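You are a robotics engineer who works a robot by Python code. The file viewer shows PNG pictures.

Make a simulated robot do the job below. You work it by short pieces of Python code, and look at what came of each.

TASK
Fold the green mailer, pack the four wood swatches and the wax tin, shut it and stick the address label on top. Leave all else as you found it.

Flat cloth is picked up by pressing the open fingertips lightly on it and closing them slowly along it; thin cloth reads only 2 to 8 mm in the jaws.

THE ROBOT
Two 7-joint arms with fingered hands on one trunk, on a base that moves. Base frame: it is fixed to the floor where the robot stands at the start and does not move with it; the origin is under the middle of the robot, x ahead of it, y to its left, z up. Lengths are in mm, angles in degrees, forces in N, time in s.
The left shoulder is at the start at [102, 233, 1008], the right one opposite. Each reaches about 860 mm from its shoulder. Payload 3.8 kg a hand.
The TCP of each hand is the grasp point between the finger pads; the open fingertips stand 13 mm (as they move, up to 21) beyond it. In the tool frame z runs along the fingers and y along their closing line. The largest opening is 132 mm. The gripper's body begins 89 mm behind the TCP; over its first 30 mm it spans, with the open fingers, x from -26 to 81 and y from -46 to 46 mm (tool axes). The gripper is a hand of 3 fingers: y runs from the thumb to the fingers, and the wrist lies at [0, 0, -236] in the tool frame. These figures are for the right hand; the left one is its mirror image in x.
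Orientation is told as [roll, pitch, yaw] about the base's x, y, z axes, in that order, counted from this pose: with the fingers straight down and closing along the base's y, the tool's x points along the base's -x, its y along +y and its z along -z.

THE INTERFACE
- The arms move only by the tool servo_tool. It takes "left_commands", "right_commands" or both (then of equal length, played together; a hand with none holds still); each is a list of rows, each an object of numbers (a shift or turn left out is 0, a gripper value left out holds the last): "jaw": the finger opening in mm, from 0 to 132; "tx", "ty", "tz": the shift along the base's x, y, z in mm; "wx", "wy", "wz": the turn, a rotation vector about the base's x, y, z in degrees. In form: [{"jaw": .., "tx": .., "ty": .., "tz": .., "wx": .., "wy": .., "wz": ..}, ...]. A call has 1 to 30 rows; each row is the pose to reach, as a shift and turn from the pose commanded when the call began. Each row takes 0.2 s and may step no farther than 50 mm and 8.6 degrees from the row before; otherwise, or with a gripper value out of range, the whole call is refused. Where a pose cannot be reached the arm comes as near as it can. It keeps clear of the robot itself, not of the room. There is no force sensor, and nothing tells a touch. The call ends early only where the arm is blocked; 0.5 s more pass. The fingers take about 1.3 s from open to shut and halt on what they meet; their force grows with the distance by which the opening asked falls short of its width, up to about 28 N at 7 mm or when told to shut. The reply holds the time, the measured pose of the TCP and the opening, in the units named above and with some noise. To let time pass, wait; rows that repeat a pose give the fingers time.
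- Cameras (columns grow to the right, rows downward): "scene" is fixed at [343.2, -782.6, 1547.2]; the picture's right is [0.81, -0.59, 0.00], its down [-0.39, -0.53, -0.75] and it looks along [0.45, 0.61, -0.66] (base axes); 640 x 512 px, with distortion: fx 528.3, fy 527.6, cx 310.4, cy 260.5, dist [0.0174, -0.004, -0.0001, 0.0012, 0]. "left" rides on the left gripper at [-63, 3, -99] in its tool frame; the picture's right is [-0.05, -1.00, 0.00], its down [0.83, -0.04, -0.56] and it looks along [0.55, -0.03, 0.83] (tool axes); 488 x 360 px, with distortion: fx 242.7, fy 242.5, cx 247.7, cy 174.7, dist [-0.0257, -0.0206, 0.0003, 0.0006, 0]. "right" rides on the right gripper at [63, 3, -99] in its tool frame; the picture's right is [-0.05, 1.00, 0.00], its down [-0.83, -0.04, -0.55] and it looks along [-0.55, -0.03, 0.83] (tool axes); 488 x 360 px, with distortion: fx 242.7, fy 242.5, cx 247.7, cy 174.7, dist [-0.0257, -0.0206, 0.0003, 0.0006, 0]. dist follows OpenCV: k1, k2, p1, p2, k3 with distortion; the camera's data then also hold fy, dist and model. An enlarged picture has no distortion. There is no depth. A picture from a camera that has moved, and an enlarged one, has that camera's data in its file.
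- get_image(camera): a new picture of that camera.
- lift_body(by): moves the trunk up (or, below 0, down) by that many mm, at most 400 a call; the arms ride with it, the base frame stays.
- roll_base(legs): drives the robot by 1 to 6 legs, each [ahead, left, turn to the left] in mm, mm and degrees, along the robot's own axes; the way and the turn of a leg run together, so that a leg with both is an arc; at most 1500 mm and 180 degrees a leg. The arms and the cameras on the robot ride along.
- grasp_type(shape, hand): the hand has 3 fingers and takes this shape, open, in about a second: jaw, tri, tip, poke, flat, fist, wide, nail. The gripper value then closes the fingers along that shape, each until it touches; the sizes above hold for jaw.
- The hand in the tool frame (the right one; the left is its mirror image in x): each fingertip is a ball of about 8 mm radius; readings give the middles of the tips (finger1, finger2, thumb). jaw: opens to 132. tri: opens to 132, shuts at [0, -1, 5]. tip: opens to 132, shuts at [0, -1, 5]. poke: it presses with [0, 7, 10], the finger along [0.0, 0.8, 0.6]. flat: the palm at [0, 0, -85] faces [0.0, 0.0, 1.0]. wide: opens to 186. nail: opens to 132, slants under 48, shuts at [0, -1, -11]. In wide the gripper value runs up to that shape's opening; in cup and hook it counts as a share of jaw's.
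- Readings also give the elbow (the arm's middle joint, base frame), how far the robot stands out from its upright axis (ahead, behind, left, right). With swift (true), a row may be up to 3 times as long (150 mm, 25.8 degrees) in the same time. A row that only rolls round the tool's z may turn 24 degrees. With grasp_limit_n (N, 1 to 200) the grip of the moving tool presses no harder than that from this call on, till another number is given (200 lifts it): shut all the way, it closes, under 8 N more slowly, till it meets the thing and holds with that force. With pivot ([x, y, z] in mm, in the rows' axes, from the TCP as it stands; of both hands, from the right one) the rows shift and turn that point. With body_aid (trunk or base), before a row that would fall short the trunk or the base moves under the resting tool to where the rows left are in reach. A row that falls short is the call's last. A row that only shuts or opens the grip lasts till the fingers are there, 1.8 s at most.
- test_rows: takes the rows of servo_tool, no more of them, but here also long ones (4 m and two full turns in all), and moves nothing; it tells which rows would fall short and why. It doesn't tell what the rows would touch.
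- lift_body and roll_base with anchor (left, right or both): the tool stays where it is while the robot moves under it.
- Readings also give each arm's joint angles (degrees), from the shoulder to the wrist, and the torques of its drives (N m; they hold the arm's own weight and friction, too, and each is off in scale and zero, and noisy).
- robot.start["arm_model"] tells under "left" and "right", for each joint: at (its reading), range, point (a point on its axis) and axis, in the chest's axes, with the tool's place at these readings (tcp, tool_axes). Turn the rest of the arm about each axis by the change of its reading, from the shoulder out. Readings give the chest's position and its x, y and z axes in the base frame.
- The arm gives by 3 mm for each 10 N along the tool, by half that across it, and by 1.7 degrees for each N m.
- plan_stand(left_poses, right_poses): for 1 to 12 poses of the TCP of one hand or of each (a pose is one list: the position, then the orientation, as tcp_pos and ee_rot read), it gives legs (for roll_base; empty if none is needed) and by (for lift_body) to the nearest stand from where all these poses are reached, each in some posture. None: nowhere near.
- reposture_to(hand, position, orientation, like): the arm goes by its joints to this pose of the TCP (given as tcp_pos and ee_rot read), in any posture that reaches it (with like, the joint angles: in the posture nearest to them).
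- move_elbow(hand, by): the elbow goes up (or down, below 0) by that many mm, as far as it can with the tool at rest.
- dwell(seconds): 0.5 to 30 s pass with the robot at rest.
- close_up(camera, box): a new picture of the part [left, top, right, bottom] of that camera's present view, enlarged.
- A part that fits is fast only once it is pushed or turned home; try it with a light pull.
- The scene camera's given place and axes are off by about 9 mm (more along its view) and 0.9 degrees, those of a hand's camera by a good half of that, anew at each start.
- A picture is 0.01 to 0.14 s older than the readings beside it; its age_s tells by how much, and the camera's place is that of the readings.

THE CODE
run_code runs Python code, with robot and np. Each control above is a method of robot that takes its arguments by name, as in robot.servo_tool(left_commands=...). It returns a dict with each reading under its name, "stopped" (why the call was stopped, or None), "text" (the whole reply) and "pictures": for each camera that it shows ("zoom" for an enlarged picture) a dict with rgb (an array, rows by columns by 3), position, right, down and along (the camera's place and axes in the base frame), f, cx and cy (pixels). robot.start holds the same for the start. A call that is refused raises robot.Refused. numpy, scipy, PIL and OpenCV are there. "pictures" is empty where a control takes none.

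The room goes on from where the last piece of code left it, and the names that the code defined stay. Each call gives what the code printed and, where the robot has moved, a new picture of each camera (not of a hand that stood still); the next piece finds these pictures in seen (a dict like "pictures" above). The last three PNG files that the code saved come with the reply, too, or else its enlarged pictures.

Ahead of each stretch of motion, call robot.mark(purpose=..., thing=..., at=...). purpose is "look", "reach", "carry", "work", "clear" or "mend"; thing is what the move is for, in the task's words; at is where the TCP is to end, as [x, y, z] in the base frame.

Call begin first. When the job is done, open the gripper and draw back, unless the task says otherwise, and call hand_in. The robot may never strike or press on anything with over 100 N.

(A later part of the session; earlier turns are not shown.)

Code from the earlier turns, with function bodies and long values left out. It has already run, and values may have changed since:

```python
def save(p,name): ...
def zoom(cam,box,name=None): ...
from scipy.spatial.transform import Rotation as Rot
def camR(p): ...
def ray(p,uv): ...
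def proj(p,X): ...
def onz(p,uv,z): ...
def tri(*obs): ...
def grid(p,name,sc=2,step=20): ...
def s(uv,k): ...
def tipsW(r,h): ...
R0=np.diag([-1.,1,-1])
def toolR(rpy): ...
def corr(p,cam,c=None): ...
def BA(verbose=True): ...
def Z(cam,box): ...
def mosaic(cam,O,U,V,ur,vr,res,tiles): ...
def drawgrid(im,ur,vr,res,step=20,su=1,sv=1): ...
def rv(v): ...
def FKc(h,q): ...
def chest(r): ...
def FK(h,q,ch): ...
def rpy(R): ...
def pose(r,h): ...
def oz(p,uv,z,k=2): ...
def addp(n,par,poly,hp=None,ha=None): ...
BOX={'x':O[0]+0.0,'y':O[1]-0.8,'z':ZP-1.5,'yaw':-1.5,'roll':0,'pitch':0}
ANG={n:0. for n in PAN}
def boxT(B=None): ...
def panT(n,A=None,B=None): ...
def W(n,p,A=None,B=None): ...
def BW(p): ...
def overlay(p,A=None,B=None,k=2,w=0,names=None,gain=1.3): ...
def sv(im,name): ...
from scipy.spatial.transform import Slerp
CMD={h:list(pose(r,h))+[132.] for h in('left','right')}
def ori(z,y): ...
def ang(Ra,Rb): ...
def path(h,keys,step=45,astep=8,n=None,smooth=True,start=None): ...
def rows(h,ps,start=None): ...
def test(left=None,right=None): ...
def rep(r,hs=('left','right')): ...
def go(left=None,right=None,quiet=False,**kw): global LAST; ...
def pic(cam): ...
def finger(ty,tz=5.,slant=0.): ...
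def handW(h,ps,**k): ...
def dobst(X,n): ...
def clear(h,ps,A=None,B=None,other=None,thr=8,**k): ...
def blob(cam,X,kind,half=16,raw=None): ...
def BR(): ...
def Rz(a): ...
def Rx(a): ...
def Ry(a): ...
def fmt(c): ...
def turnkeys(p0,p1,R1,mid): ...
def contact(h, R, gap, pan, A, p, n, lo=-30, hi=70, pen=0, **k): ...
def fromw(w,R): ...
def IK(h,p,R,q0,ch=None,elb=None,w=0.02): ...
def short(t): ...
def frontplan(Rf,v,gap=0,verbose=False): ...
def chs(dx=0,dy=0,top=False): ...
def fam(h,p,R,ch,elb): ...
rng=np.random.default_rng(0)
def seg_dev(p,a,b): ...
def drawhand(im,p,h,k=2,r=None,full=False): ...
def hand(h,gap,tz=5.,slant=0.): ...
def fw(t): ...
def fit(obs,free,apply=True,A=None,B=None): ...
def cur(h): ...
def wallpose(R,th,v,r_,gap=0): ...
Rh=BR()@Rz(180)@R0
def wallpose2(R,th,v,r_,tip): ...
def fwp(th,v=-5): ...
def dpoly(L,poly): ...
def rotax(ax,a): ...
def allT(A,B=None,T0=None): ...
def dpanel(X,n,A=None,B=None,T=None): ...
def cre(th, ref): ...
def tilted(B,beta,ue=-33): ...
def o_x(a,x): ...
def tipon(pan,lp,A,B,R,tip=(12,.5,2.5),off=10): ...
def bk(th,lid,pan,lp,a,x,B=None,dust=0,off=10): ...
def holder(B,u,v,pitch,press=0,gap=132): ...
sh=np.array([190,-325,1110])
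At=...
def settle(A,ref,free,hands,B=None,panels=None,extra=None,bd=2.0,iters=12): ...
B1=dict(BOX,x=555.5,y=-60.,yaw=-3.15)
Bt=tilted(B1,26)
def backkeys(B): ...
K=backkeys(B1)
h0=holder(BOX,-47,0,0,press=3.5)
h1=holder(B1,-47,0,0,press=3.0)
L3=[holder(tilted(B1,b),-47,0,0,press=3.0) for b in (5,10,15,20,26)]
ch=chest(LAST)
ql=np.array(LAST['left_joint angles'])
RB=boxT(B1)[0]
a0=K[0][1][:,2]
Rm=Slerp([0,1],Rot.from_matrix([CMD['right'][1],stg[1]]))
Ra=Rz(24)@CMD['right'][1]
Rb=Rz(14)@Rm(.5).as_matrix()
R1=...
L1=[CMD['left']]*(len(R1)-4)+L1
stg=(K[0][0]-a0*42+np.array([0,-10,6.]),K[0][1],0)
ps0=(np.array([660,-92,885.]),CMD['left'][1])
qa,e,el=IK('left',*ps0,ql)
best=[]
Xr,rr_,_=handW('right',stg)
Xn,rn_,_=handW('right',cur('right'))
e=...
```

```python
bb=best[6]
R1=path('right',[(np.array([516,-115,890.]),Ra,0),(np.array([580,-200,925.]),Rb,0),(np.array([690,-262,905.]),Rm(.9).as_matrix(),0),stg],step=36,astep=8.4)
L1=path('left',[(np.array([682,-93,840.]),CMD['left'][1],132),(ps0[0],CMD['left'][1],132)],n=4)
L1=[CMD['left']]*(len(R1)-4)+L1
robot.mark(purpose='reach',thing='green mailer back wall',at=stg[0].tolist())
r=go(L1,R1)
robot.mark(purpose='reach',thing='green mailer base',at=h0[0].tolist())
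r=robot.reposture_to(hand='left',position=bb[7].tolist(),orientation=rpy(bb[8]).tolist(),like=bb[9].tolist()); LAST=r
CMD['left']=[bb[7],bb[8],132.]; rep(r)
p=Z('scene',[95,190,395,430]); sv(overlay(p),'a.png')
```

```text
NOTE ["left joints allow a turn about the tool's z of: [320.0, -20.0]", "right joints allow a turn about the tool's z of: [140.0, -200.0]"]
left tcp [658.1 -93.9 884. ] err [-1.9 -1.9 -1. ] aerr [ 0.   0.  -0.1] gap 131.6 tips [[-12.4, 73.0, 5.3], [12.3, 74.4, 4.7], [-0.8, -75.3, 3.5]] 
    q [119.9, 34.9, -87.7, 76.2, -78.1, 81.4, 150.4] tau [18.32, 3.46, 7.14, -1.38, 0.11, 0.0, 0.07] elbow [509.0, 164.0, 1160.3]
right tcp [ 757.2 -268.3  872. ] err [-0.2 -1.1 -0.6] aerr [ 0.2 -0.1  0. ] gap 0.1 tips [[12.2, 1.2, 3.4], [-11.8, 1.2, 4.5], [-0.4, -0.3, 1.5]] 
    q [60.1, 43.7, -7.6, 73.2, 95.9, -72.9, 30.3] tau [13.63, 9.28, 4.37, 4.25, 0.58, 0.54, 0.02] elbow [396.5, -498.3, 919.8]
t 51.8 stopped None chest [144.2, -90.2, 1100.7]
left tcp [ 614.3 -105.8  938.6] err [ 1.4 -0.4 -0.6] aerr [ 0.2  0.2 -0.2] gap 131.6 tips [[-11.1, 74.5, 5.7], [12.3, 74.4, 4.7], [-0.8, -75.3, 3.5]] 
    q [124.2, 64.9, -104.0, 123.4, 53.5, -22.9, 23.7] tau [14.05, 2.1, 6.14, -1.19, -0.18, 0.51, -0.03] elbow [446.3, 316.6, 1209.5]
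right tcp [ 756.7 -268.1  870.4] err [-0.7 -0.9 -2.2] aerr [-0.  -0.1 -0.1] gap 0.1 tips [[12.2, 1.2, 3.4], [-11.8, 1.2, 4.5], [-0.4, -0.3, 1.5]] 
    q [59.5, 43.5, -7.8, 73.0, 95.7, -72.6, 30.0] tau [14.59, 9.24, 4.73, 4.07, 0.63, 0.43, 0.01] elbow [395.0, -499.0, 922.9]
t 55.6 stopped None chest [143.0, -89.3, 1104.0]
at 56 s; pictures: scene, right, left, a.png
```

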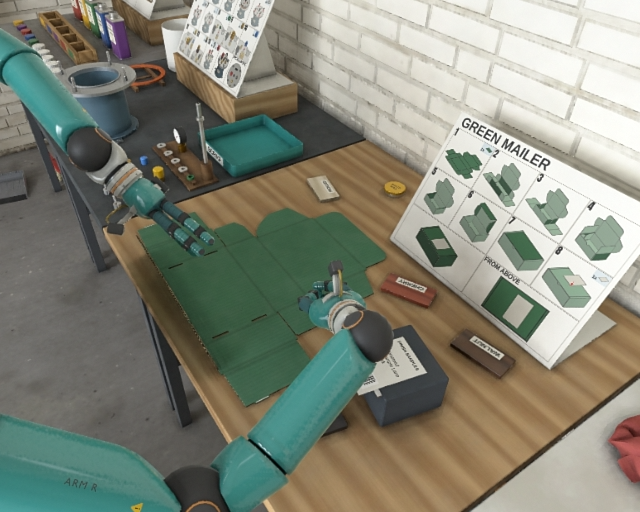

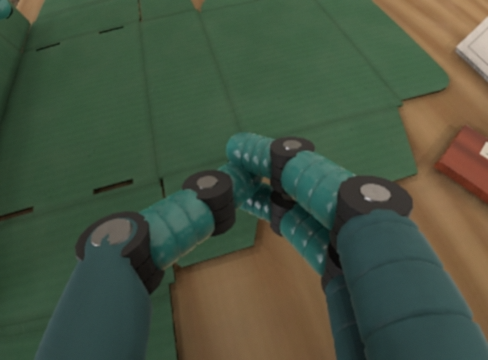

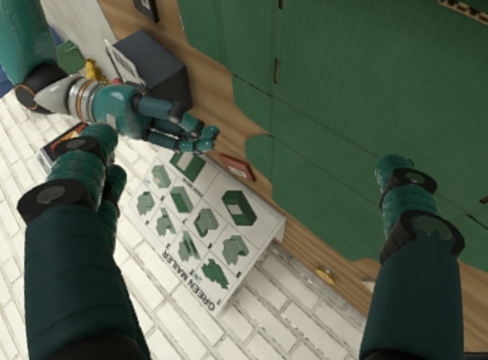

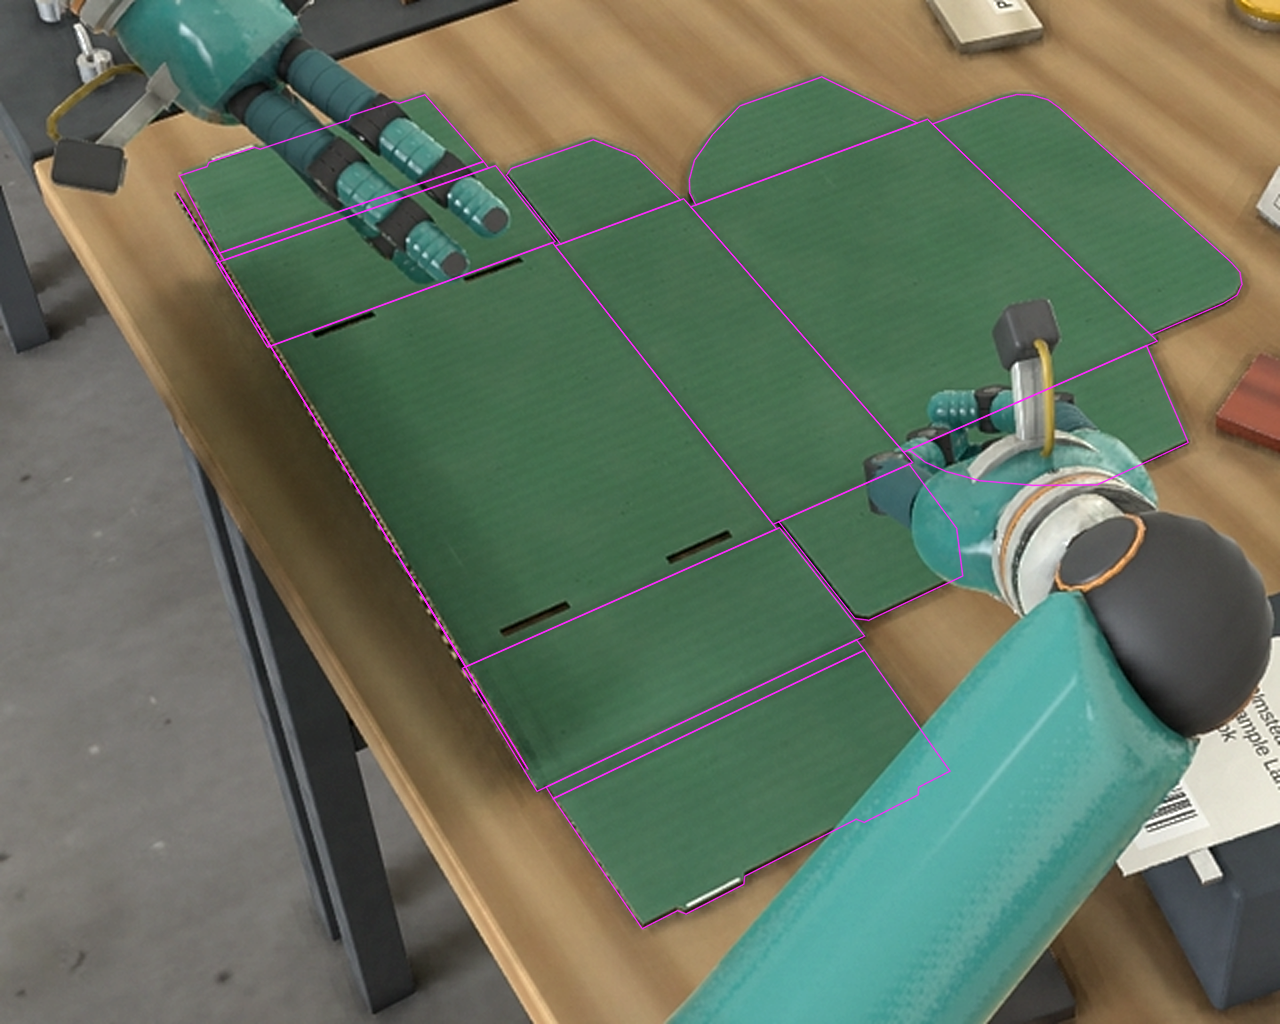

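```python
h0=holder(BOX,-47,0,0,press=3.5)
L1=path('left',[(h0[0]+[6,0,30],h0[1],132),(h0[0]+[0,0,8],h0[1],132),h0],step=25,astep=7)
L2=path('left',[h1],start=h0,step=16)
for a in L1: print(a[0],fmt(clear('left',a,other=CMD['right'],thr=12)))
print(short(test(L1+L2+L3)),len(L1+L2+L3))
sv(np.zeros((8,8,3),np.uint8),'a.png')
```

```text
[ 612.6 -100.9  933.6] 
[612.  -96.9 925.1] 
[610.9 -93.5 914.2] 
[609.5 -90.7 901.1] 
[607.7 -88.5 886.3] 
[605.5 -86.9 870.2] 
[603.  -86.1 853.3] 
[599.1 -85.9 834.9] 
[595.  -85.9 811.3] base/thtip:-5 front/f1tip:6 table/thtip:-2
every row is in reach 20
at 58 s; pictures: scene, a.png
```

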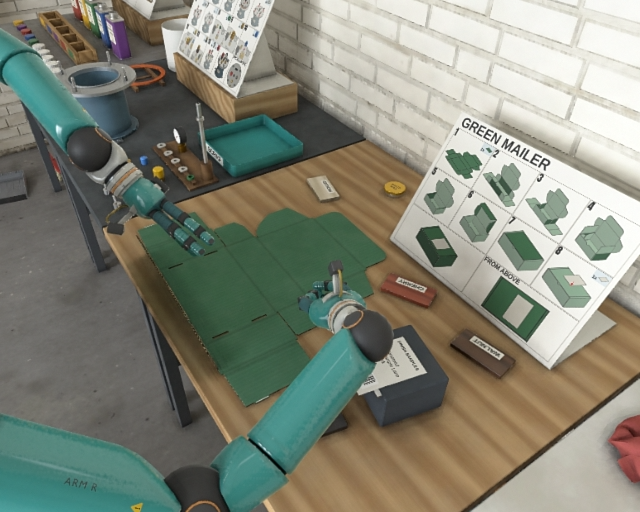

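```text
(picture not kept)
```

```python
L1=path('left',[(h0[0]+[6,0,30],h0[1],132),(h0[0]+[0,0,9],h0[1],132)],step=25,astep=7)+[(h0[0]+[0,0,2],h0[1],132),h0]
r=go(L1)
robot.mark(purpose='work',thing='green mailer',at=h1[0].tolist())
r=go(L2)
p=Z('scene',[70,190,370,430]); sv(overlay(p,ANG,B1),'a.png')
```

```text
NOTE ["left joints allow a turn about the tool's z of: [150.0, -220.0]"]
left tcp [595.2 -86.4 813.4] err [ 0.2 -0.5  2.1] aerr [ 0.2 -0.   0.1] gap 131.5 tips [[-11.1, 74.5, 5.7], [12.3, 74.4, 4.7], [0.0, -76.3, 3.3]] 
    q [132.8, 33.2, -117.2, 92.9, 114.6, -53.2, -21.9] tau [13.82, 2.6, 4.06, -1.52, -0.06, 0.2, 0.02] elbow [497.9, 141.8, 1218.3]
t 62.4 stopped None chest [143.6, -90.0, 1102.1]
NOTE ["left joints allow a turn about the tool's z of: [170.0, -210.0]"]
left tcp [509.9 -60.3 815. ] err [ 1.3 -2.9  3.2] aerr [-0.  -0.3 -0.2] gap 131.5 tips [[-11.1, 74.5, 5.7], [12.3, 74.4, 4.7], [0.4, -75.0, 4.0]] 
    q [138.8, 37.1, -121.8, 114.6, 105.2, -44.6, -2.7] tau [10.87, 2.11, 2.65, -0.17, 0.6, -0.37, -0.07] elbow [481.0, 158.9, 1254.2]
t 64.1 stopped None chest [142.5, -90.6, 1105.3]
at 64 s; pictures: scene, left, a.png
```

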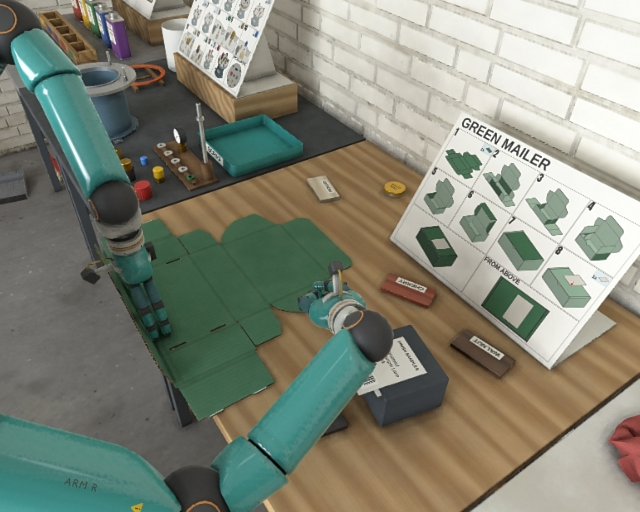

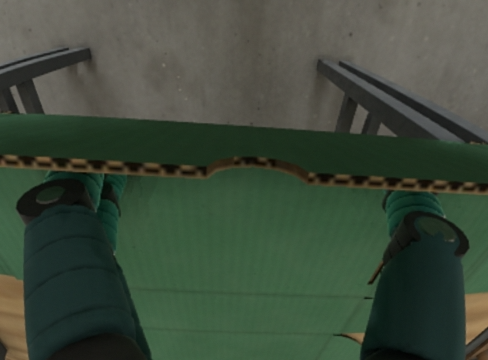

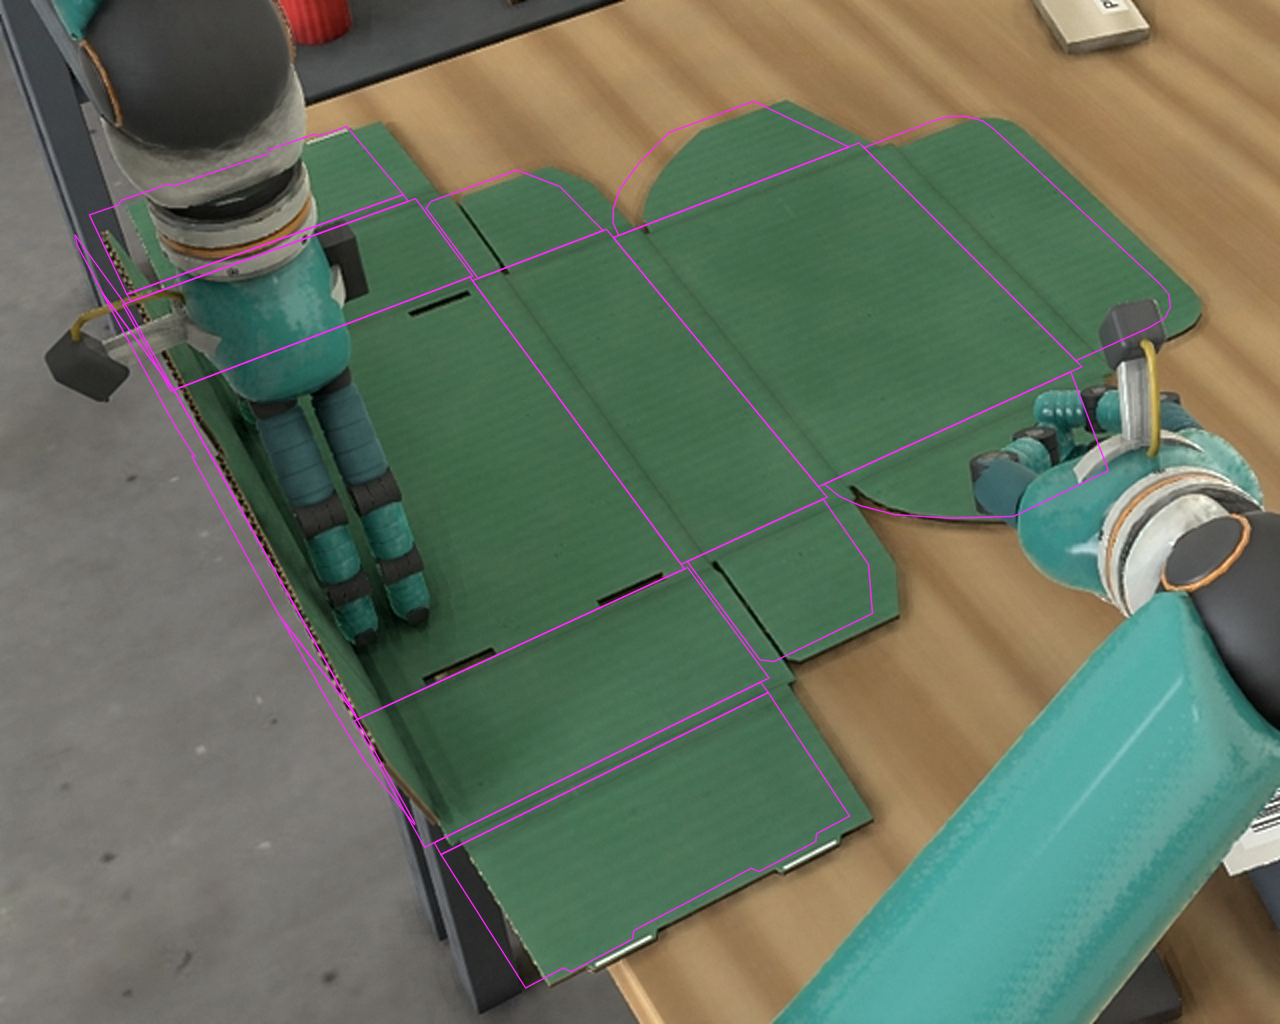

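```python
BOX.update(B1)
def autofit(p,pts,free=('x','y','yaw'),**k): return fit([(n,lp,p,s(uv,2)) for n,lp,uv in pts],list(free),**k)
SL={'Rn':('base',(-39.5,-108.8,1.5)),'Rf':('base',(39.5,-108.8,1.5)),'Ln':('base',(-39.5,108.8,1.5)),'Lf':('base',(39.5,108.8,1.5)),
    'bRn':('innerR',(-39.5,-267.8,2)),'bRf':('innerR',(39.5,-267.8,2)),'bLn':('innerL',(-39.5,267.8,2)),'bLf':('innerL',(39.5,267.8,2))}
autofit(p,[(*SL['Rn'],(459,666)),(*SL['Rf'],(630,589)),(*SL['Lf'],(439,304)),(*SL['bRn'],(623,950)),(*SL['bRf'],(810,855)),('dustL',(264,168,1.5),(788,101)),('earFL',(-130,182,0),(106,232)),('front',[(-148,100,0),(-148,-100,0)],(280,570))],('x','y','yaw','front'))
R_,t_=boxT(); print((tipsW(LAST,'left')-t_)@R_, (np.array([520+0.055*(BOX['y']+90),BOX['y'],800])-t_)@R_)
```

```text
{'x': 567.1, 'y': -66.7, 'yaw': -4.2, 'front': 75.3} res mm [0.4 0.9 0.6 0.1 0.4 0.9 0.9 0.4]
[[-67.4 -72.5   8.9]
 [-44.  -72.   10. ]
 [-58.2  77.2   9.6]] [-45.7  -3.4  -0.9]
at 64 s; pictures: none, as the robot has not moved
```

```python
B1=dict(BOX,x=557.5,y=-62.5,yaw=-3.4)
def carry(ps,Ba,Bb):
    Ra_,ta=boxT(Ba); Rb_,tb=boxT(Bb); M=Rb_@Ra_.T; return (tb+M@(ps[0]-ta),M@ps[1],ps[2])
c=tuple(CMD['left']); c=(np.array([509.5,-59.5,c[0][2]]),c[1],132)
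e1=carry(c,BOX,B1)
L2=[((c[0]+e1[0])/2,e1[1],132),e1]+[carry(e1,B1,tilted(B1,b,-36)) for b in (4,9,14,19,23,26)]
print(short(test(L2)))
robot.mark(purpose='work',thing='green mailer',at=L2[-1][0].tolist())
r=go(L2)
Bt=tilted(B1,26,-36)
p=Z('scene',[70,150,370,430]); sv(overlay(p,At,Bt),'a.png'); sv(overlay(pic('right'),At,Bt),'b.png')
```

```text
every row is in reach
NOTE ["left joints allow a turn about the tool's z of: [280.0, -170.0]"]
left tcp [496.8 -57.9 804.2] err [ 0.2 -2.   3.3] aerr [-0.1 -0.1  0.3] gap 132.0 tips [[-11.1, 74.5, 5.7], [12.9, 72.8, 6.3], [0.4, -75.0, 4.0]] 
    q [141.3, 28.6, -124.5, 133.7, 54.9, -56.1, 54.1] tau [10.37, 1.6, 2.08, -0.73, 0.09, 0.13, -0.13] elbow [481.1, 107.0, 1257.1]
t 68.3 stopped None chest [143.7, -90.8, 1102.0]
at 70 s; pictures: scene, left, a.png, b.png
```

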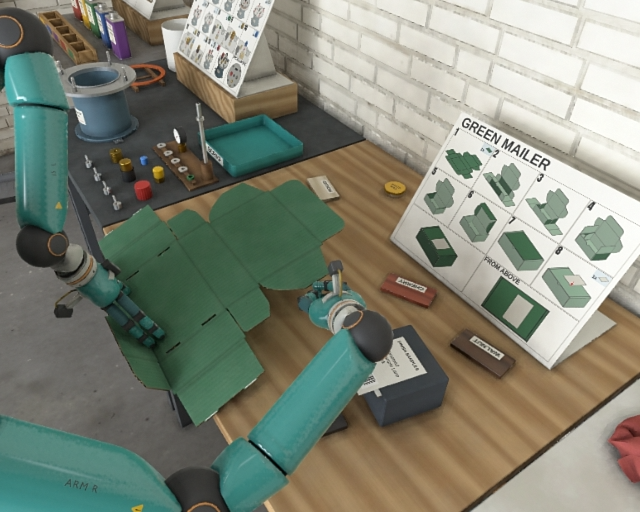

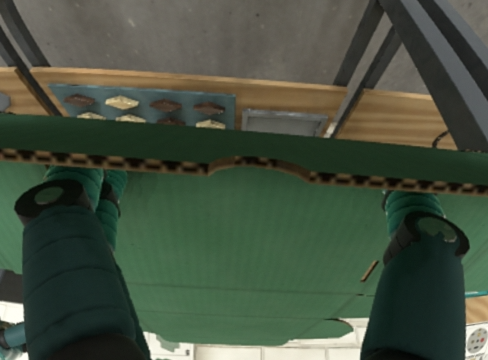

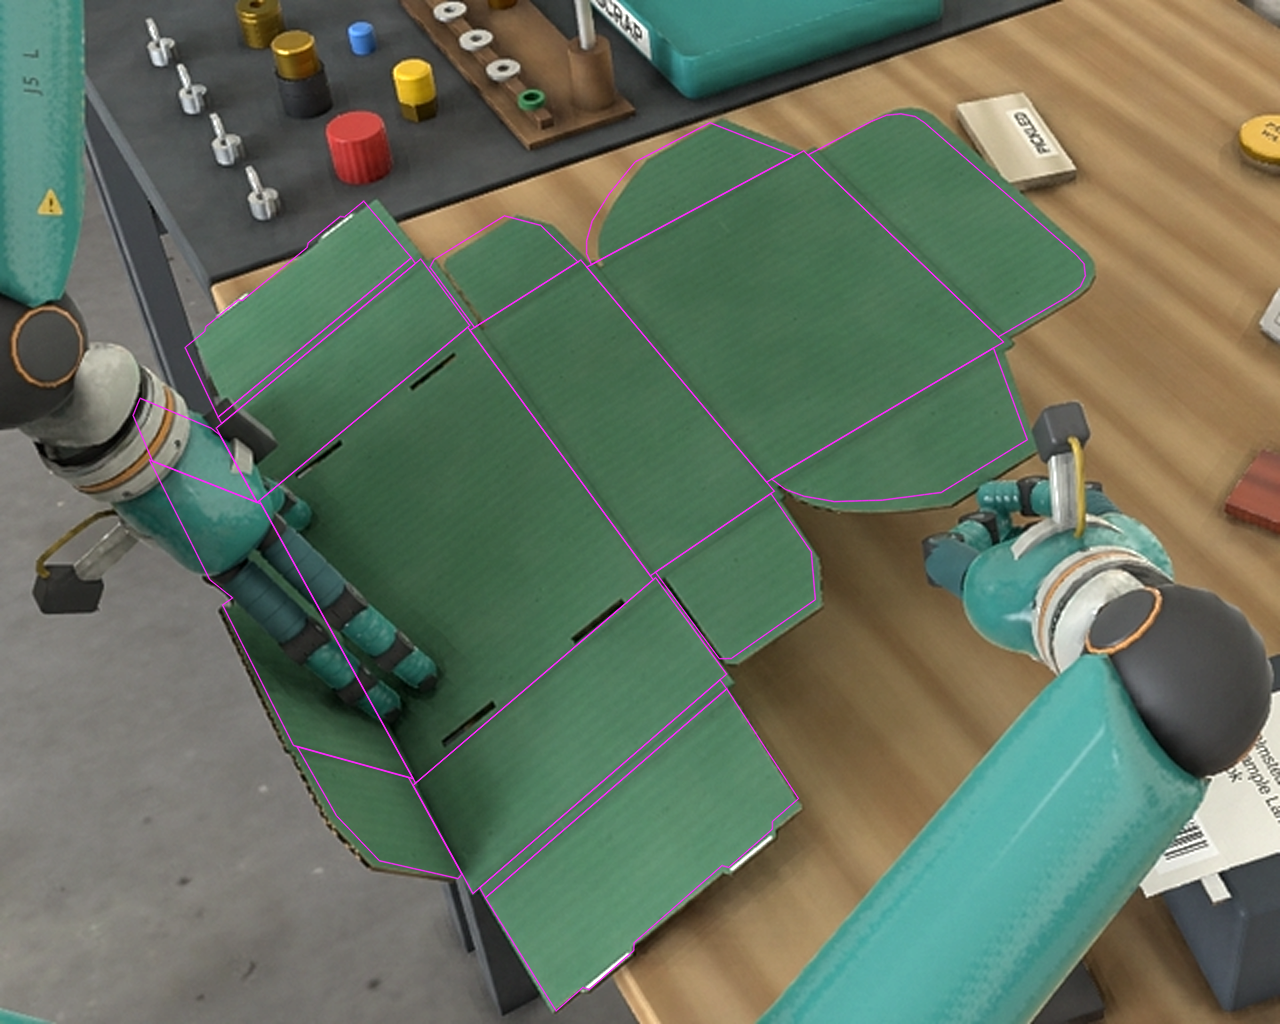

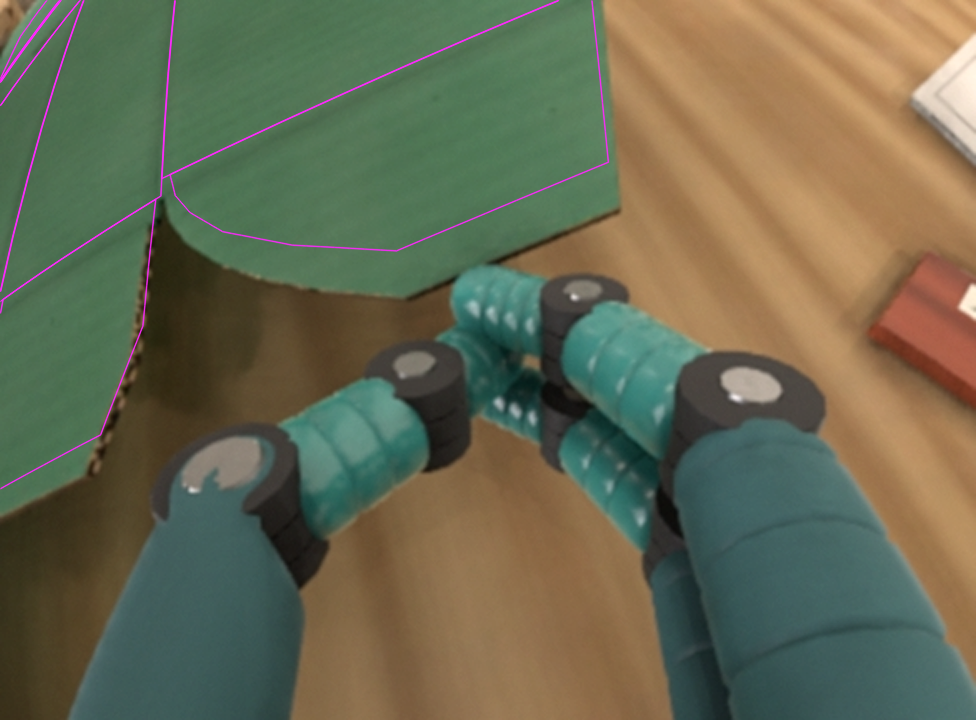

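```python
pr=pic('right')
obs=[(n,lp,p,s(uv,2)) for n,lp,uv in [(*SL['Rn'],(469,724)),(*SL['Rf'],(598,621)),(*SL['Lf'],(433,371)),(*SL['Ln'],(319,459)),(*SL['bRn'],(607,972)),(*SL['bRf'],(752,853)),
   ('dustL',(264,168,1.5),(722,120)),('dustR',(264,-168,1.5),(1035,452)),('lid',(293.5,-104.5,1.5),(1013,346)),('earBR',(130,-182,1.5),(822,605)),('earBR',(143,-157,1.5),(819,560)),('earFR',(-130,-182,0),(374,870))]]
obs+=[('dustR',(264,-168,1.5),pr,s((620,208),2)),('dustR',(212,-168,1.5),pr,s((408,296),2)),('earBR',(130,-182,1.5),pr,s((88,476),2))]
At,Bt=fit(obs,['x','y','z','yaw','pitch','back','lid','dustR','front'],apply=False,A=dict(At,front=75.3),B=Bt)
print(W('dustR',[232,-168,0],At,Bt),W('dustR',[232,-143,0],At,Bt),'tips',tipsW(LAST,'right'))
print(fmt(clear('right',cur('right'),At,Bt,thr=15)))
R_,t_=boxT(Bt); print((tipsW(LAST,'left')-t_)@R_, (np.array([520+0.055*(Bt['y']+90),Bt['y'],799.4])-t_)@R_)
for f in np.linspace(0,1,6): print(fmt(clear('right',(stg[0]+(K[0][0]-stg[0])*f,stg[1],0),At,Bt,thr=12)))
```

```text
{'x': 554.6, 'y': -68.7, 'z': 820.3, 'yaw': -4.3, 'pitch': -25.8, 'back': -11.9, 'lid': -1.7, 'dustR': -7.6, 'front': 73.2} res mm [1.5 1.2 1.  2.3 0.6 1.5 1.1 2.5 1.5 0.8 0.6 0.3 2.3 1.7 2.3]
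[ 763.7 -252.3  880.1] [ 764.8 -227.6  883.3] tips [[ 760.1 -260.   881.5]
 [ 756.6 -269.9  859.9]
 [ 756.1 -266.7  871.3]]
dustR/f1tip:-0 disp/backbox:16 label/backbox:23
[[-67.9 -68.5   5.1]
 [-44.  -65.9   4.6]
 [-62.1  81.3   7. ]] [-39.1  -2.5  -4.3]
dustR/f1tip:-1 disp/backbox:16 label/backbox:24
dustR/f1tip:-7 disp/backbox:15 label/backbox:28
dustR/f1.2:-7 disp/backbox:17
dustR/f1.3:-9 disp/backbox:22
dustR/f1.5:-5 disp/flange:25 label/wrist:29
dustR/f1.6:-2 disp/flange:25 label/wrist:26
at 72 s; pictures: none, as the robot has not moved
```

```python
c=cur('right'); Rk=RB@o_x((.3,.82,-.5),(0,0,1))
E=[(c[0]+[-6,1,-10],Rk,0),(c[0]+[-6,10,-22],Rk,0),(c[0]+[-2,24,-31],Rk,0),(c[0]+[3,40,-35],Rk,0)]
for e in E: print(e[0],fmt(clear('right',e,At,Bt,thr=12)))
```

```text
[ 750.  -266.9  862.4] dustR/f1tip:1 disp/backbox:18 label/backbox:18
[ 750.  -257.9  850.4] dustR/f1.1:4 disp/body:14 label/flange:19
[ 754.  -243.9  841.4] dustR/f1.3:4 disp/body:14 label/flange:18
[ 759.  -227.9  837.4] dustR/f1.6:5 disp/body:24 label/wrist:20
at 72 s; pictures: none, as the robot has not moved
```

```python
E=[(c[0]+[-6,0,-11],Rk,0),(c[0]+[-6,10,-22],Rk,0),(c[0]+[-2,24,-30],Rk,0),(c[0]+[5,41,-30],Rk,0)]
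robot.mark(purpose='reach',thing='green mailer lid and back wall',at=E[-1][0].tolist())
r=go(None,E)
p=Z('scene',[70,150,370,430]); pr=pic('right'); sv(overlay(p,At,Bt),'a.png'); sv(overlay(pr,At,Bt),'b.png')
```

```text
NOTE ["right joints allow a turn about the tool's z of: [130.0, -200.0]"]
right tcp [ 761.5 -227.   843.9] err [ 0.5 -0.1  1.5] aerr [ 0.2  0.1 -0.2] gap 0.1 tips [[12.2, 1.2, 3.4], [-11.8, 1.2, 4.5], [-0.4, -0.3, 1.5]] 
    q [58.5, 39.7, -11.1, 76.6, 89.1, -65.6, 36.0] tau [14.29, 7.55, 4.46, 4.34, 0.52, 0.57, -0.03] elbow [392.6, -479.8, 904.2]
t 73.0 stopped None chest [144.0, -90.8, 1101.9]
at 73 s; pictures: scene, right, a.png, b.png
```

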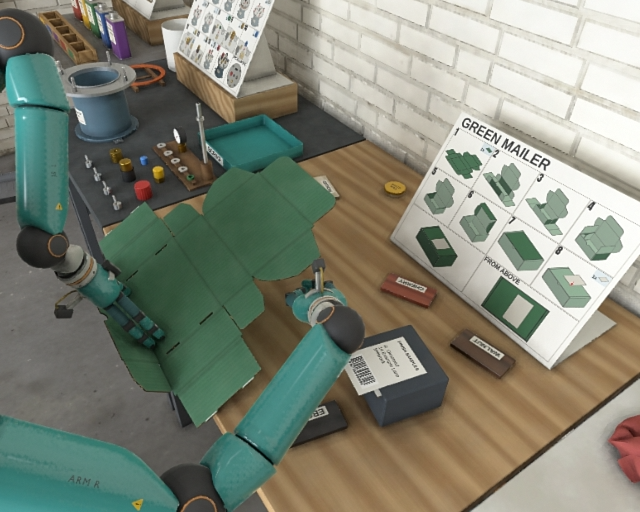

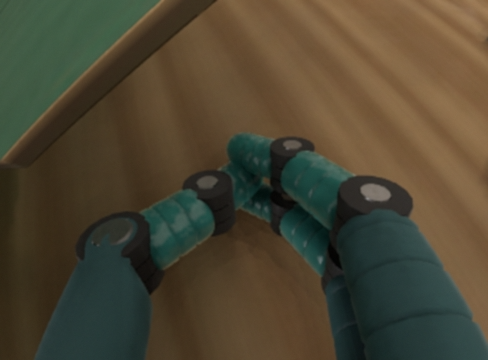

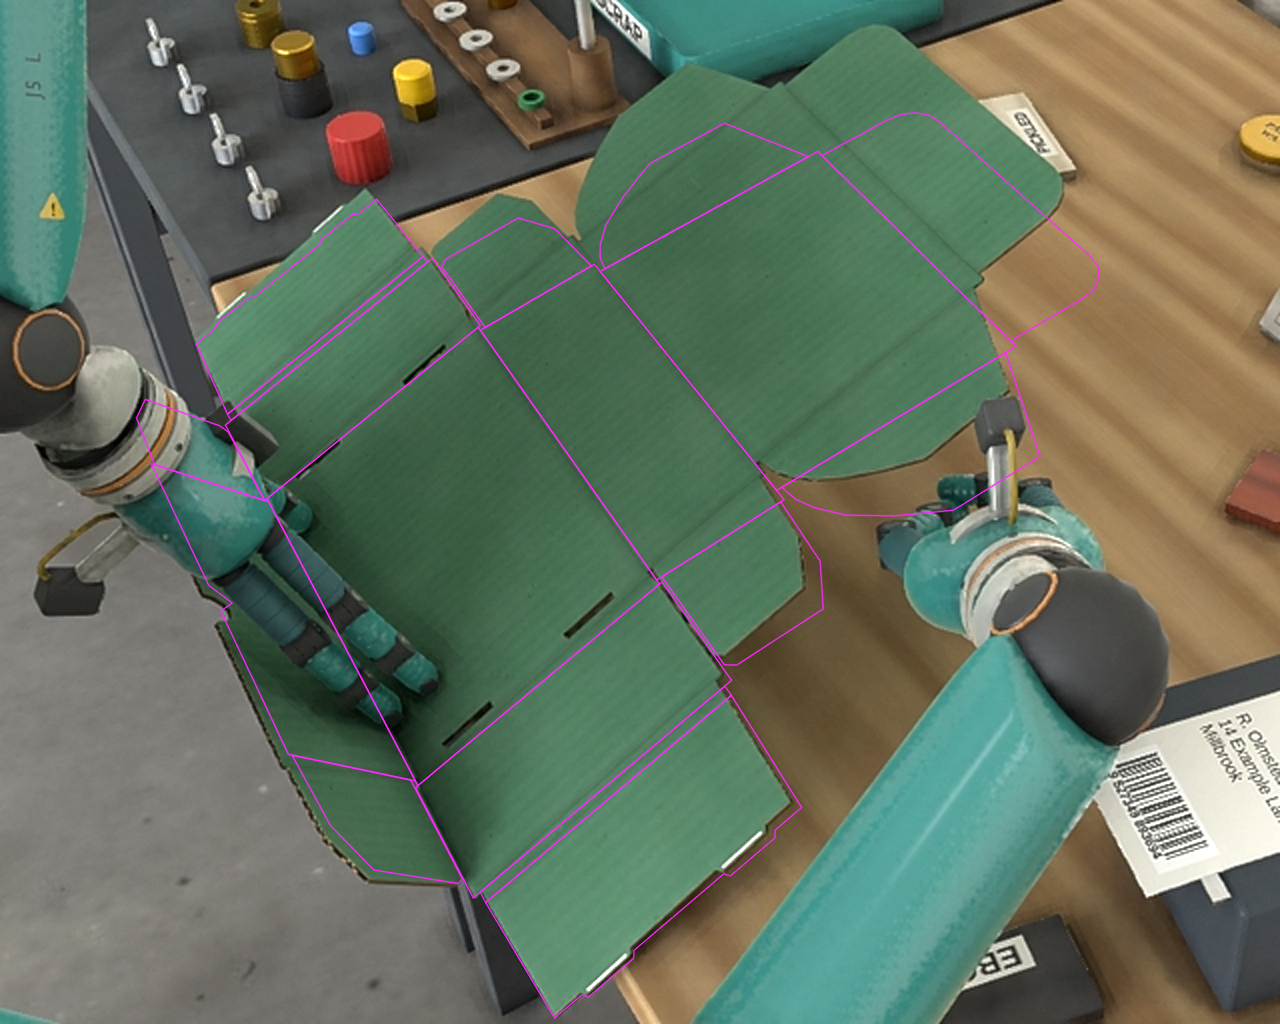

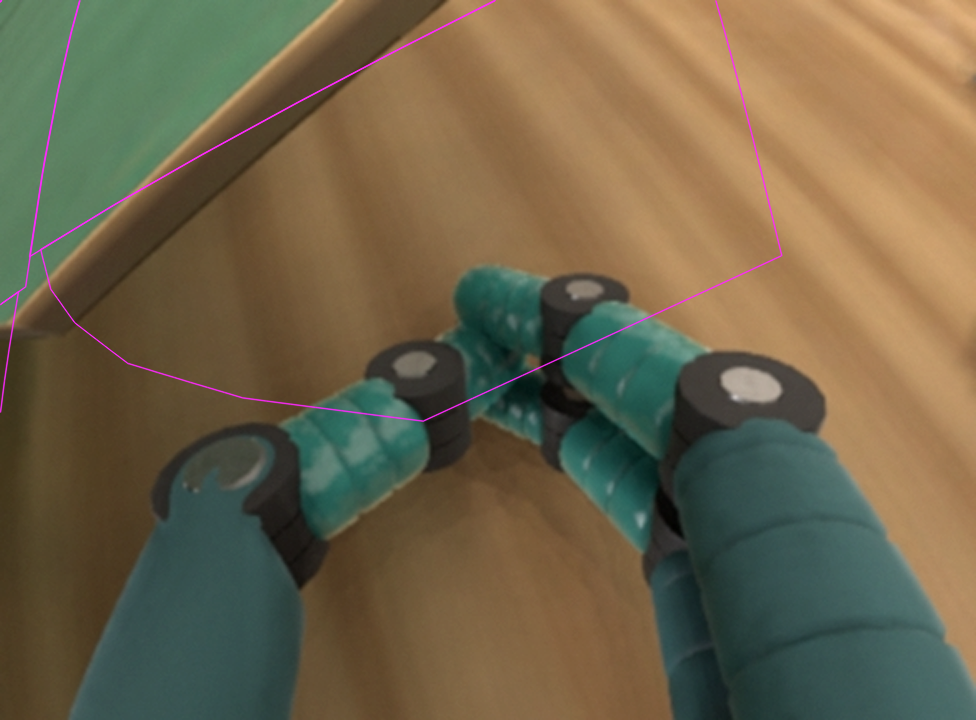

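```python
obs=[(n,lp,p,s(uv,2)) for n,lp,uv in [(*SL['Rn'],(468,724)),(*SL['Rf'],(589,615)),(*SL['Lf'],(424,365)),(*SL['Ln'],(319,459)),(*SL['bRn'],(607,973)),(*SL['bRf'],(742,850)),(*SL['bLf'],(328,219)),
   ('dustL',(264,168,1.5),(688,65)),('lid',(293.5,-104.5,1.5),(982,275)),('earBR',(130,-182,1.5),(804,586)),('earBR',(143,-157,1.5),(798,538)),('earFR',(-130,-182,0),(366,881)),('dustR',(212,-168,1.5),(930,457))]]
obs+=[('dustR',(212,-168,1.5),pr,s((5,325),2))]
A2,B2=fit(obs,['x','y','z','yaw','pitch','back','lid','front'],apply=False,A=dict(At,dustR=0),B=Bt)
print(W('dustR',[232,-168,0],A2,B2))
p2=Z('scene',[70,150,370,430]); sv(overlay(p2,A2,B2),'a.png')
import time; time.sleep(0.5)
p3=Z('scene',[70,150,370,430]); sv(overlay(p3,A2,B2),'b.png')
```

```text
{'x': 553.0, 'y': -68.2, 'z': 823.6, 'yaw': -4.3, 'pitch': -30.0, 'back': -6.1, 'lid': 2.0, 'front': 70.3} res mm [1.2 0.6 0.3 1.9 0.9 1.2 0.5 2.1 1.2 1.2 1.8 0.7 2.1 3.1]
[ 747.  -251.4  927.3]
at 77 s; pictures: a.png, b.png
```

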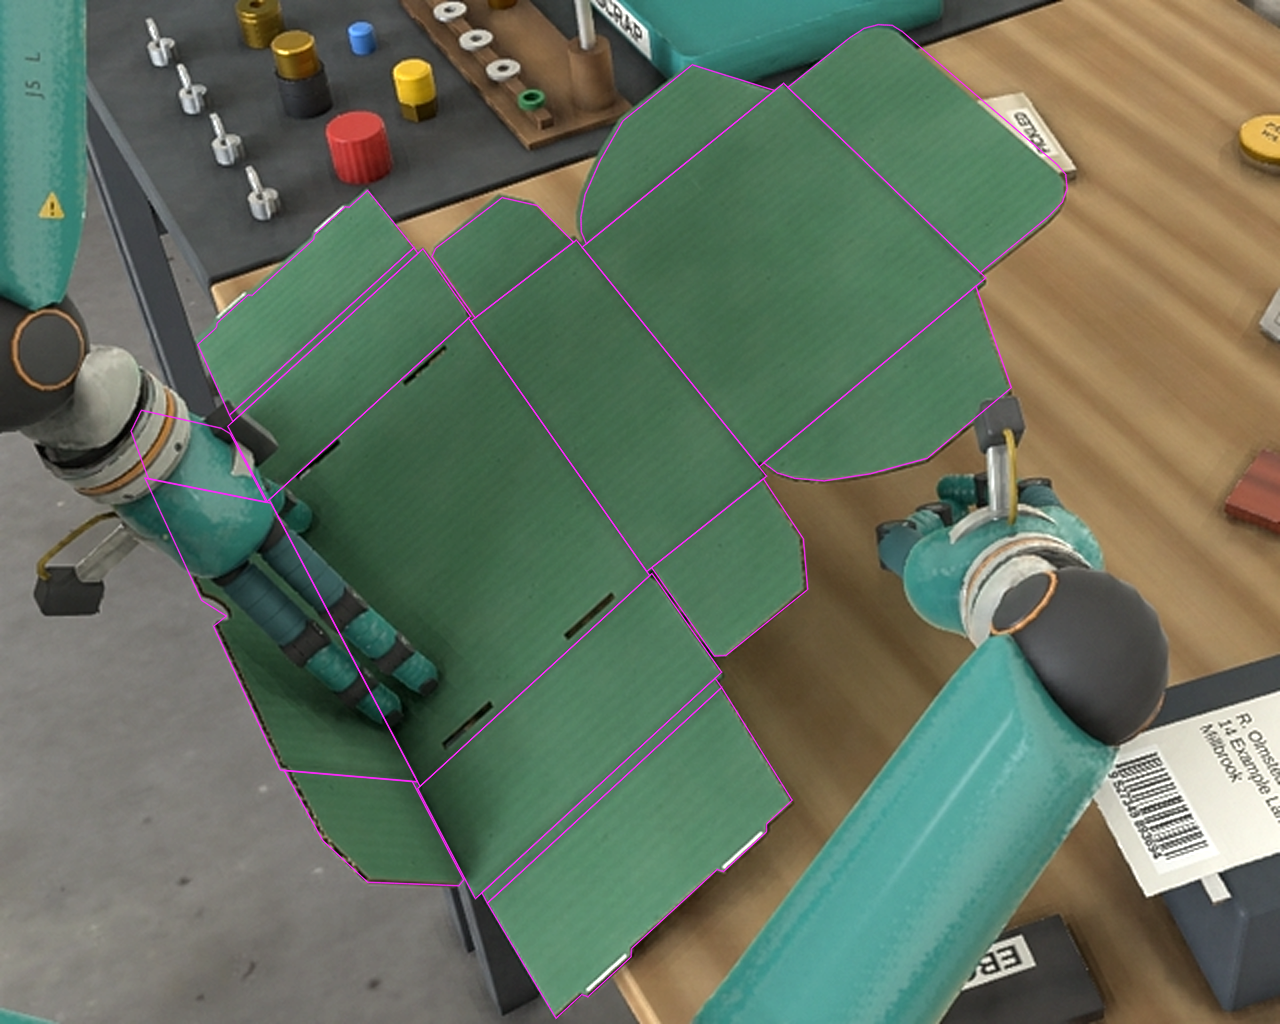

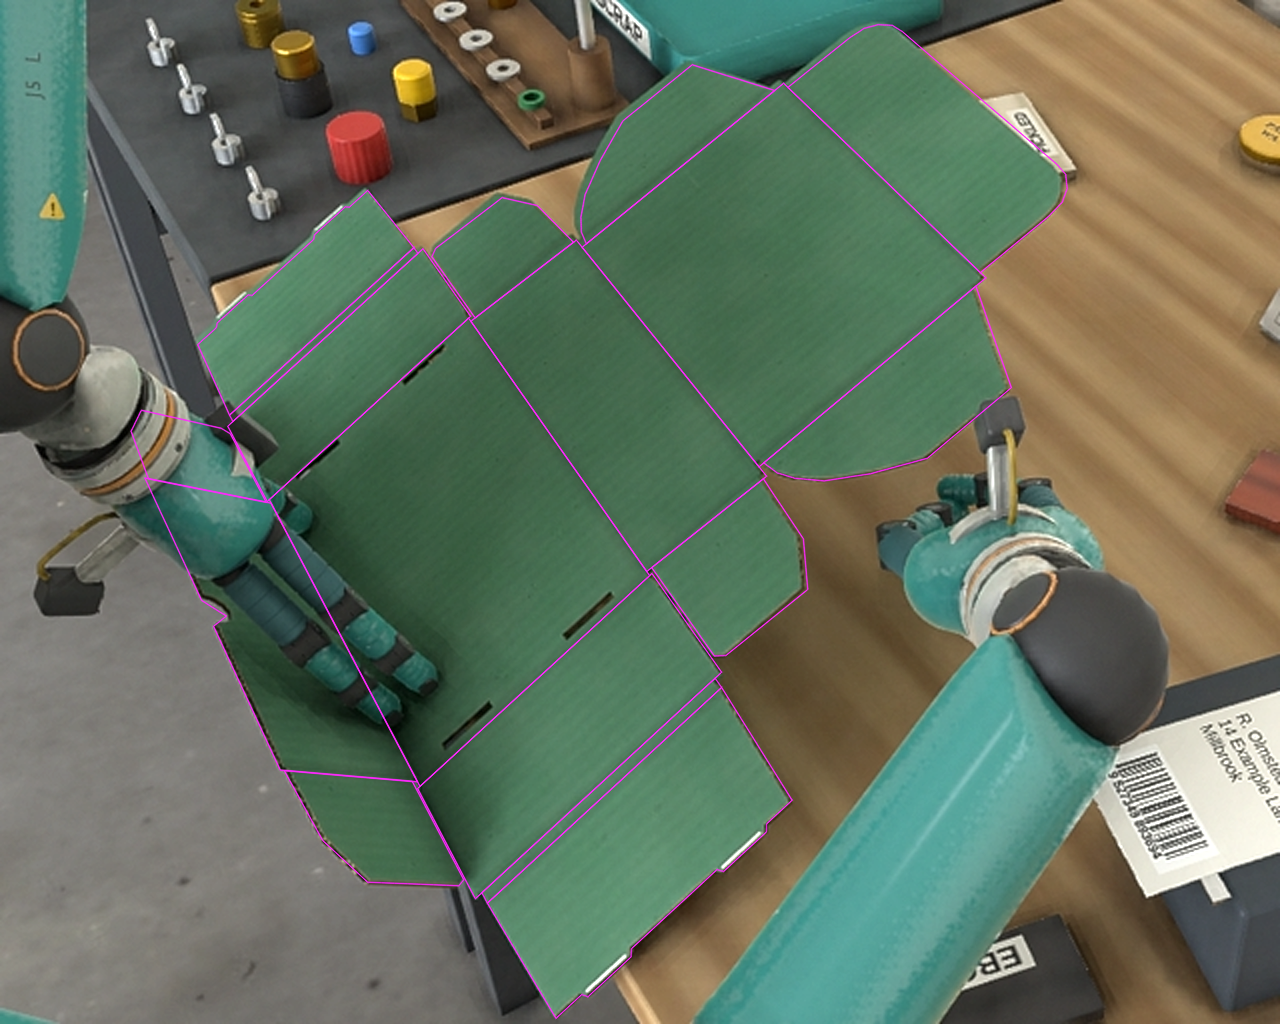

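```python
B1=dict(BOX,x=558.,y=-68.3,yaw=-4.3)
Bm=tilted(B1,11,-37); Am=dict(ANG,front=76,back=4,lid=4)
Lb=[carry(e1,dict(B1,x=557.5,y=-62.5,yaw=-3.4),tilted(dict(B1,x=557.5,y=-62.5,yaw=-3.4),b,-36)) for b in (22,18,14,11)]
hp=holder(B1,-8,0,33,press=6)
l0=Lb[-1]
sl=Slerp([0,1],Rot.from_matrix([l0[1],hp[1]]))
Lc=[(l0[0]+[1,0,7],l0[1],132),(l0[0]+[8,-1,16],l0[1],132),(l0[0]+[26,-4,22],sl(.3).as_matrix(),132),(hp[0]+[-2,0,24],sl(.65).as_matrix(),132),(hp[0]+[0,0,16],hp[1],132),(hp[0]+[0,0,8],hp[1],132),hp]
for a in Lb[-1:]+Lc: print(a[0],fmt(clear('left',a,Am,Bm,thr=10)),'| flat',fmt(clear('left',a,Am,B1,thr=10)))
print(short(test(Lb+Lc)))
sv(np.zeros((8,8,3),np.uint8),'a.png')
```

```text
[497.9 -56.  807.4] base/thtip:-4 front/f1tip:-3 table/f2tip:4 | flat base/f1tip:-8 front/f1.1:-6 table/f2tip:4
[498.9 -56.  814.4] base/thtip:2 front/f1tip:1 table/f2tip:8 | flat base/f1tip:-3 front/f1.1:-3 table/f2tip:8
[505.9 -57.  823.4] base/thtip:10 | flat base/f1tip:6 front/f1.1:6
[523.9 -60.  829.4]  | flat 
[548.  -67.7 835.6]  | flat 
[550.  -67.7 827.6] base/thtip:2 front/cam:10 | flat base/thtip:9
[550.  -67.7 819.6] base/thtip:-6 front/cam:4 table/thtip:4 | flat base/thtip:1 table/thtip:4
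[550.  -67.7 811.6] base/f1tip:-8 front/cam:0 table/thtip:-4 | flat base/thtip:-7 front/cam:7 table/thtip:-4
every row is in reach
at 79 s; pictures: scene, a.png
```

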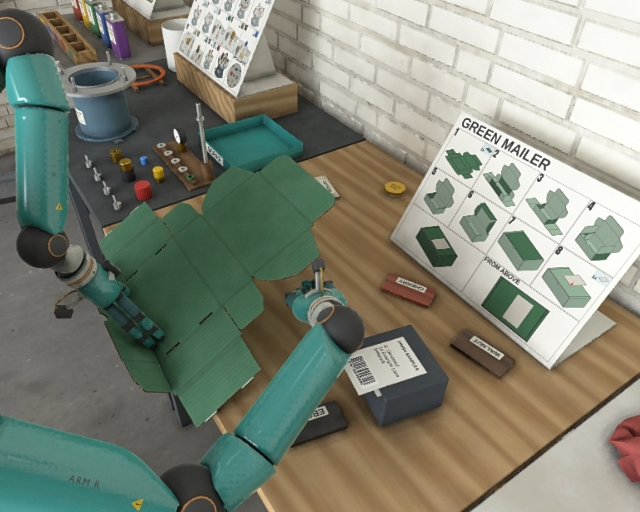

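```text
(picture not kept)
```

```python
robot.mark(purpose='work',thing='green mailer base',at=hp[0].tolist())
r=go(Lb+Lc[:2])
p=Z('scene',[70,150,370,430]); pr=pic('right'); sv(overlay(p,Am,Bm),'a.png'); sv(overlay(pr,Am,Bm),'b.png')
```

```text
NOTE ["left joints allow a turn about the tool's z of: [190.0, -150.0]"]
left tcp [505.6 -56.4 823.4] err [-0.3  0.6  0. ] aerr [-0.1 -0.3  0. ] gap 131.6 tips [[-11.1, 74.5, 5.7], [11.8, 74.1, 5.3], [0.4, -75.0, 4.0]] 
    q [144.1, 36.2, -123.7, 124.6, 84.6, -43.1, 21.3] tau [12.98, 3.91, 3.57, -1.58, -0.27, -0.06, 0.02] elbow [467.8, 149.2, 1276.6]
t 81.0 stopped None chest [144.7, -89.9, 1101.7]
at 81 s; pictures: scene, left, a.png, b.png
```

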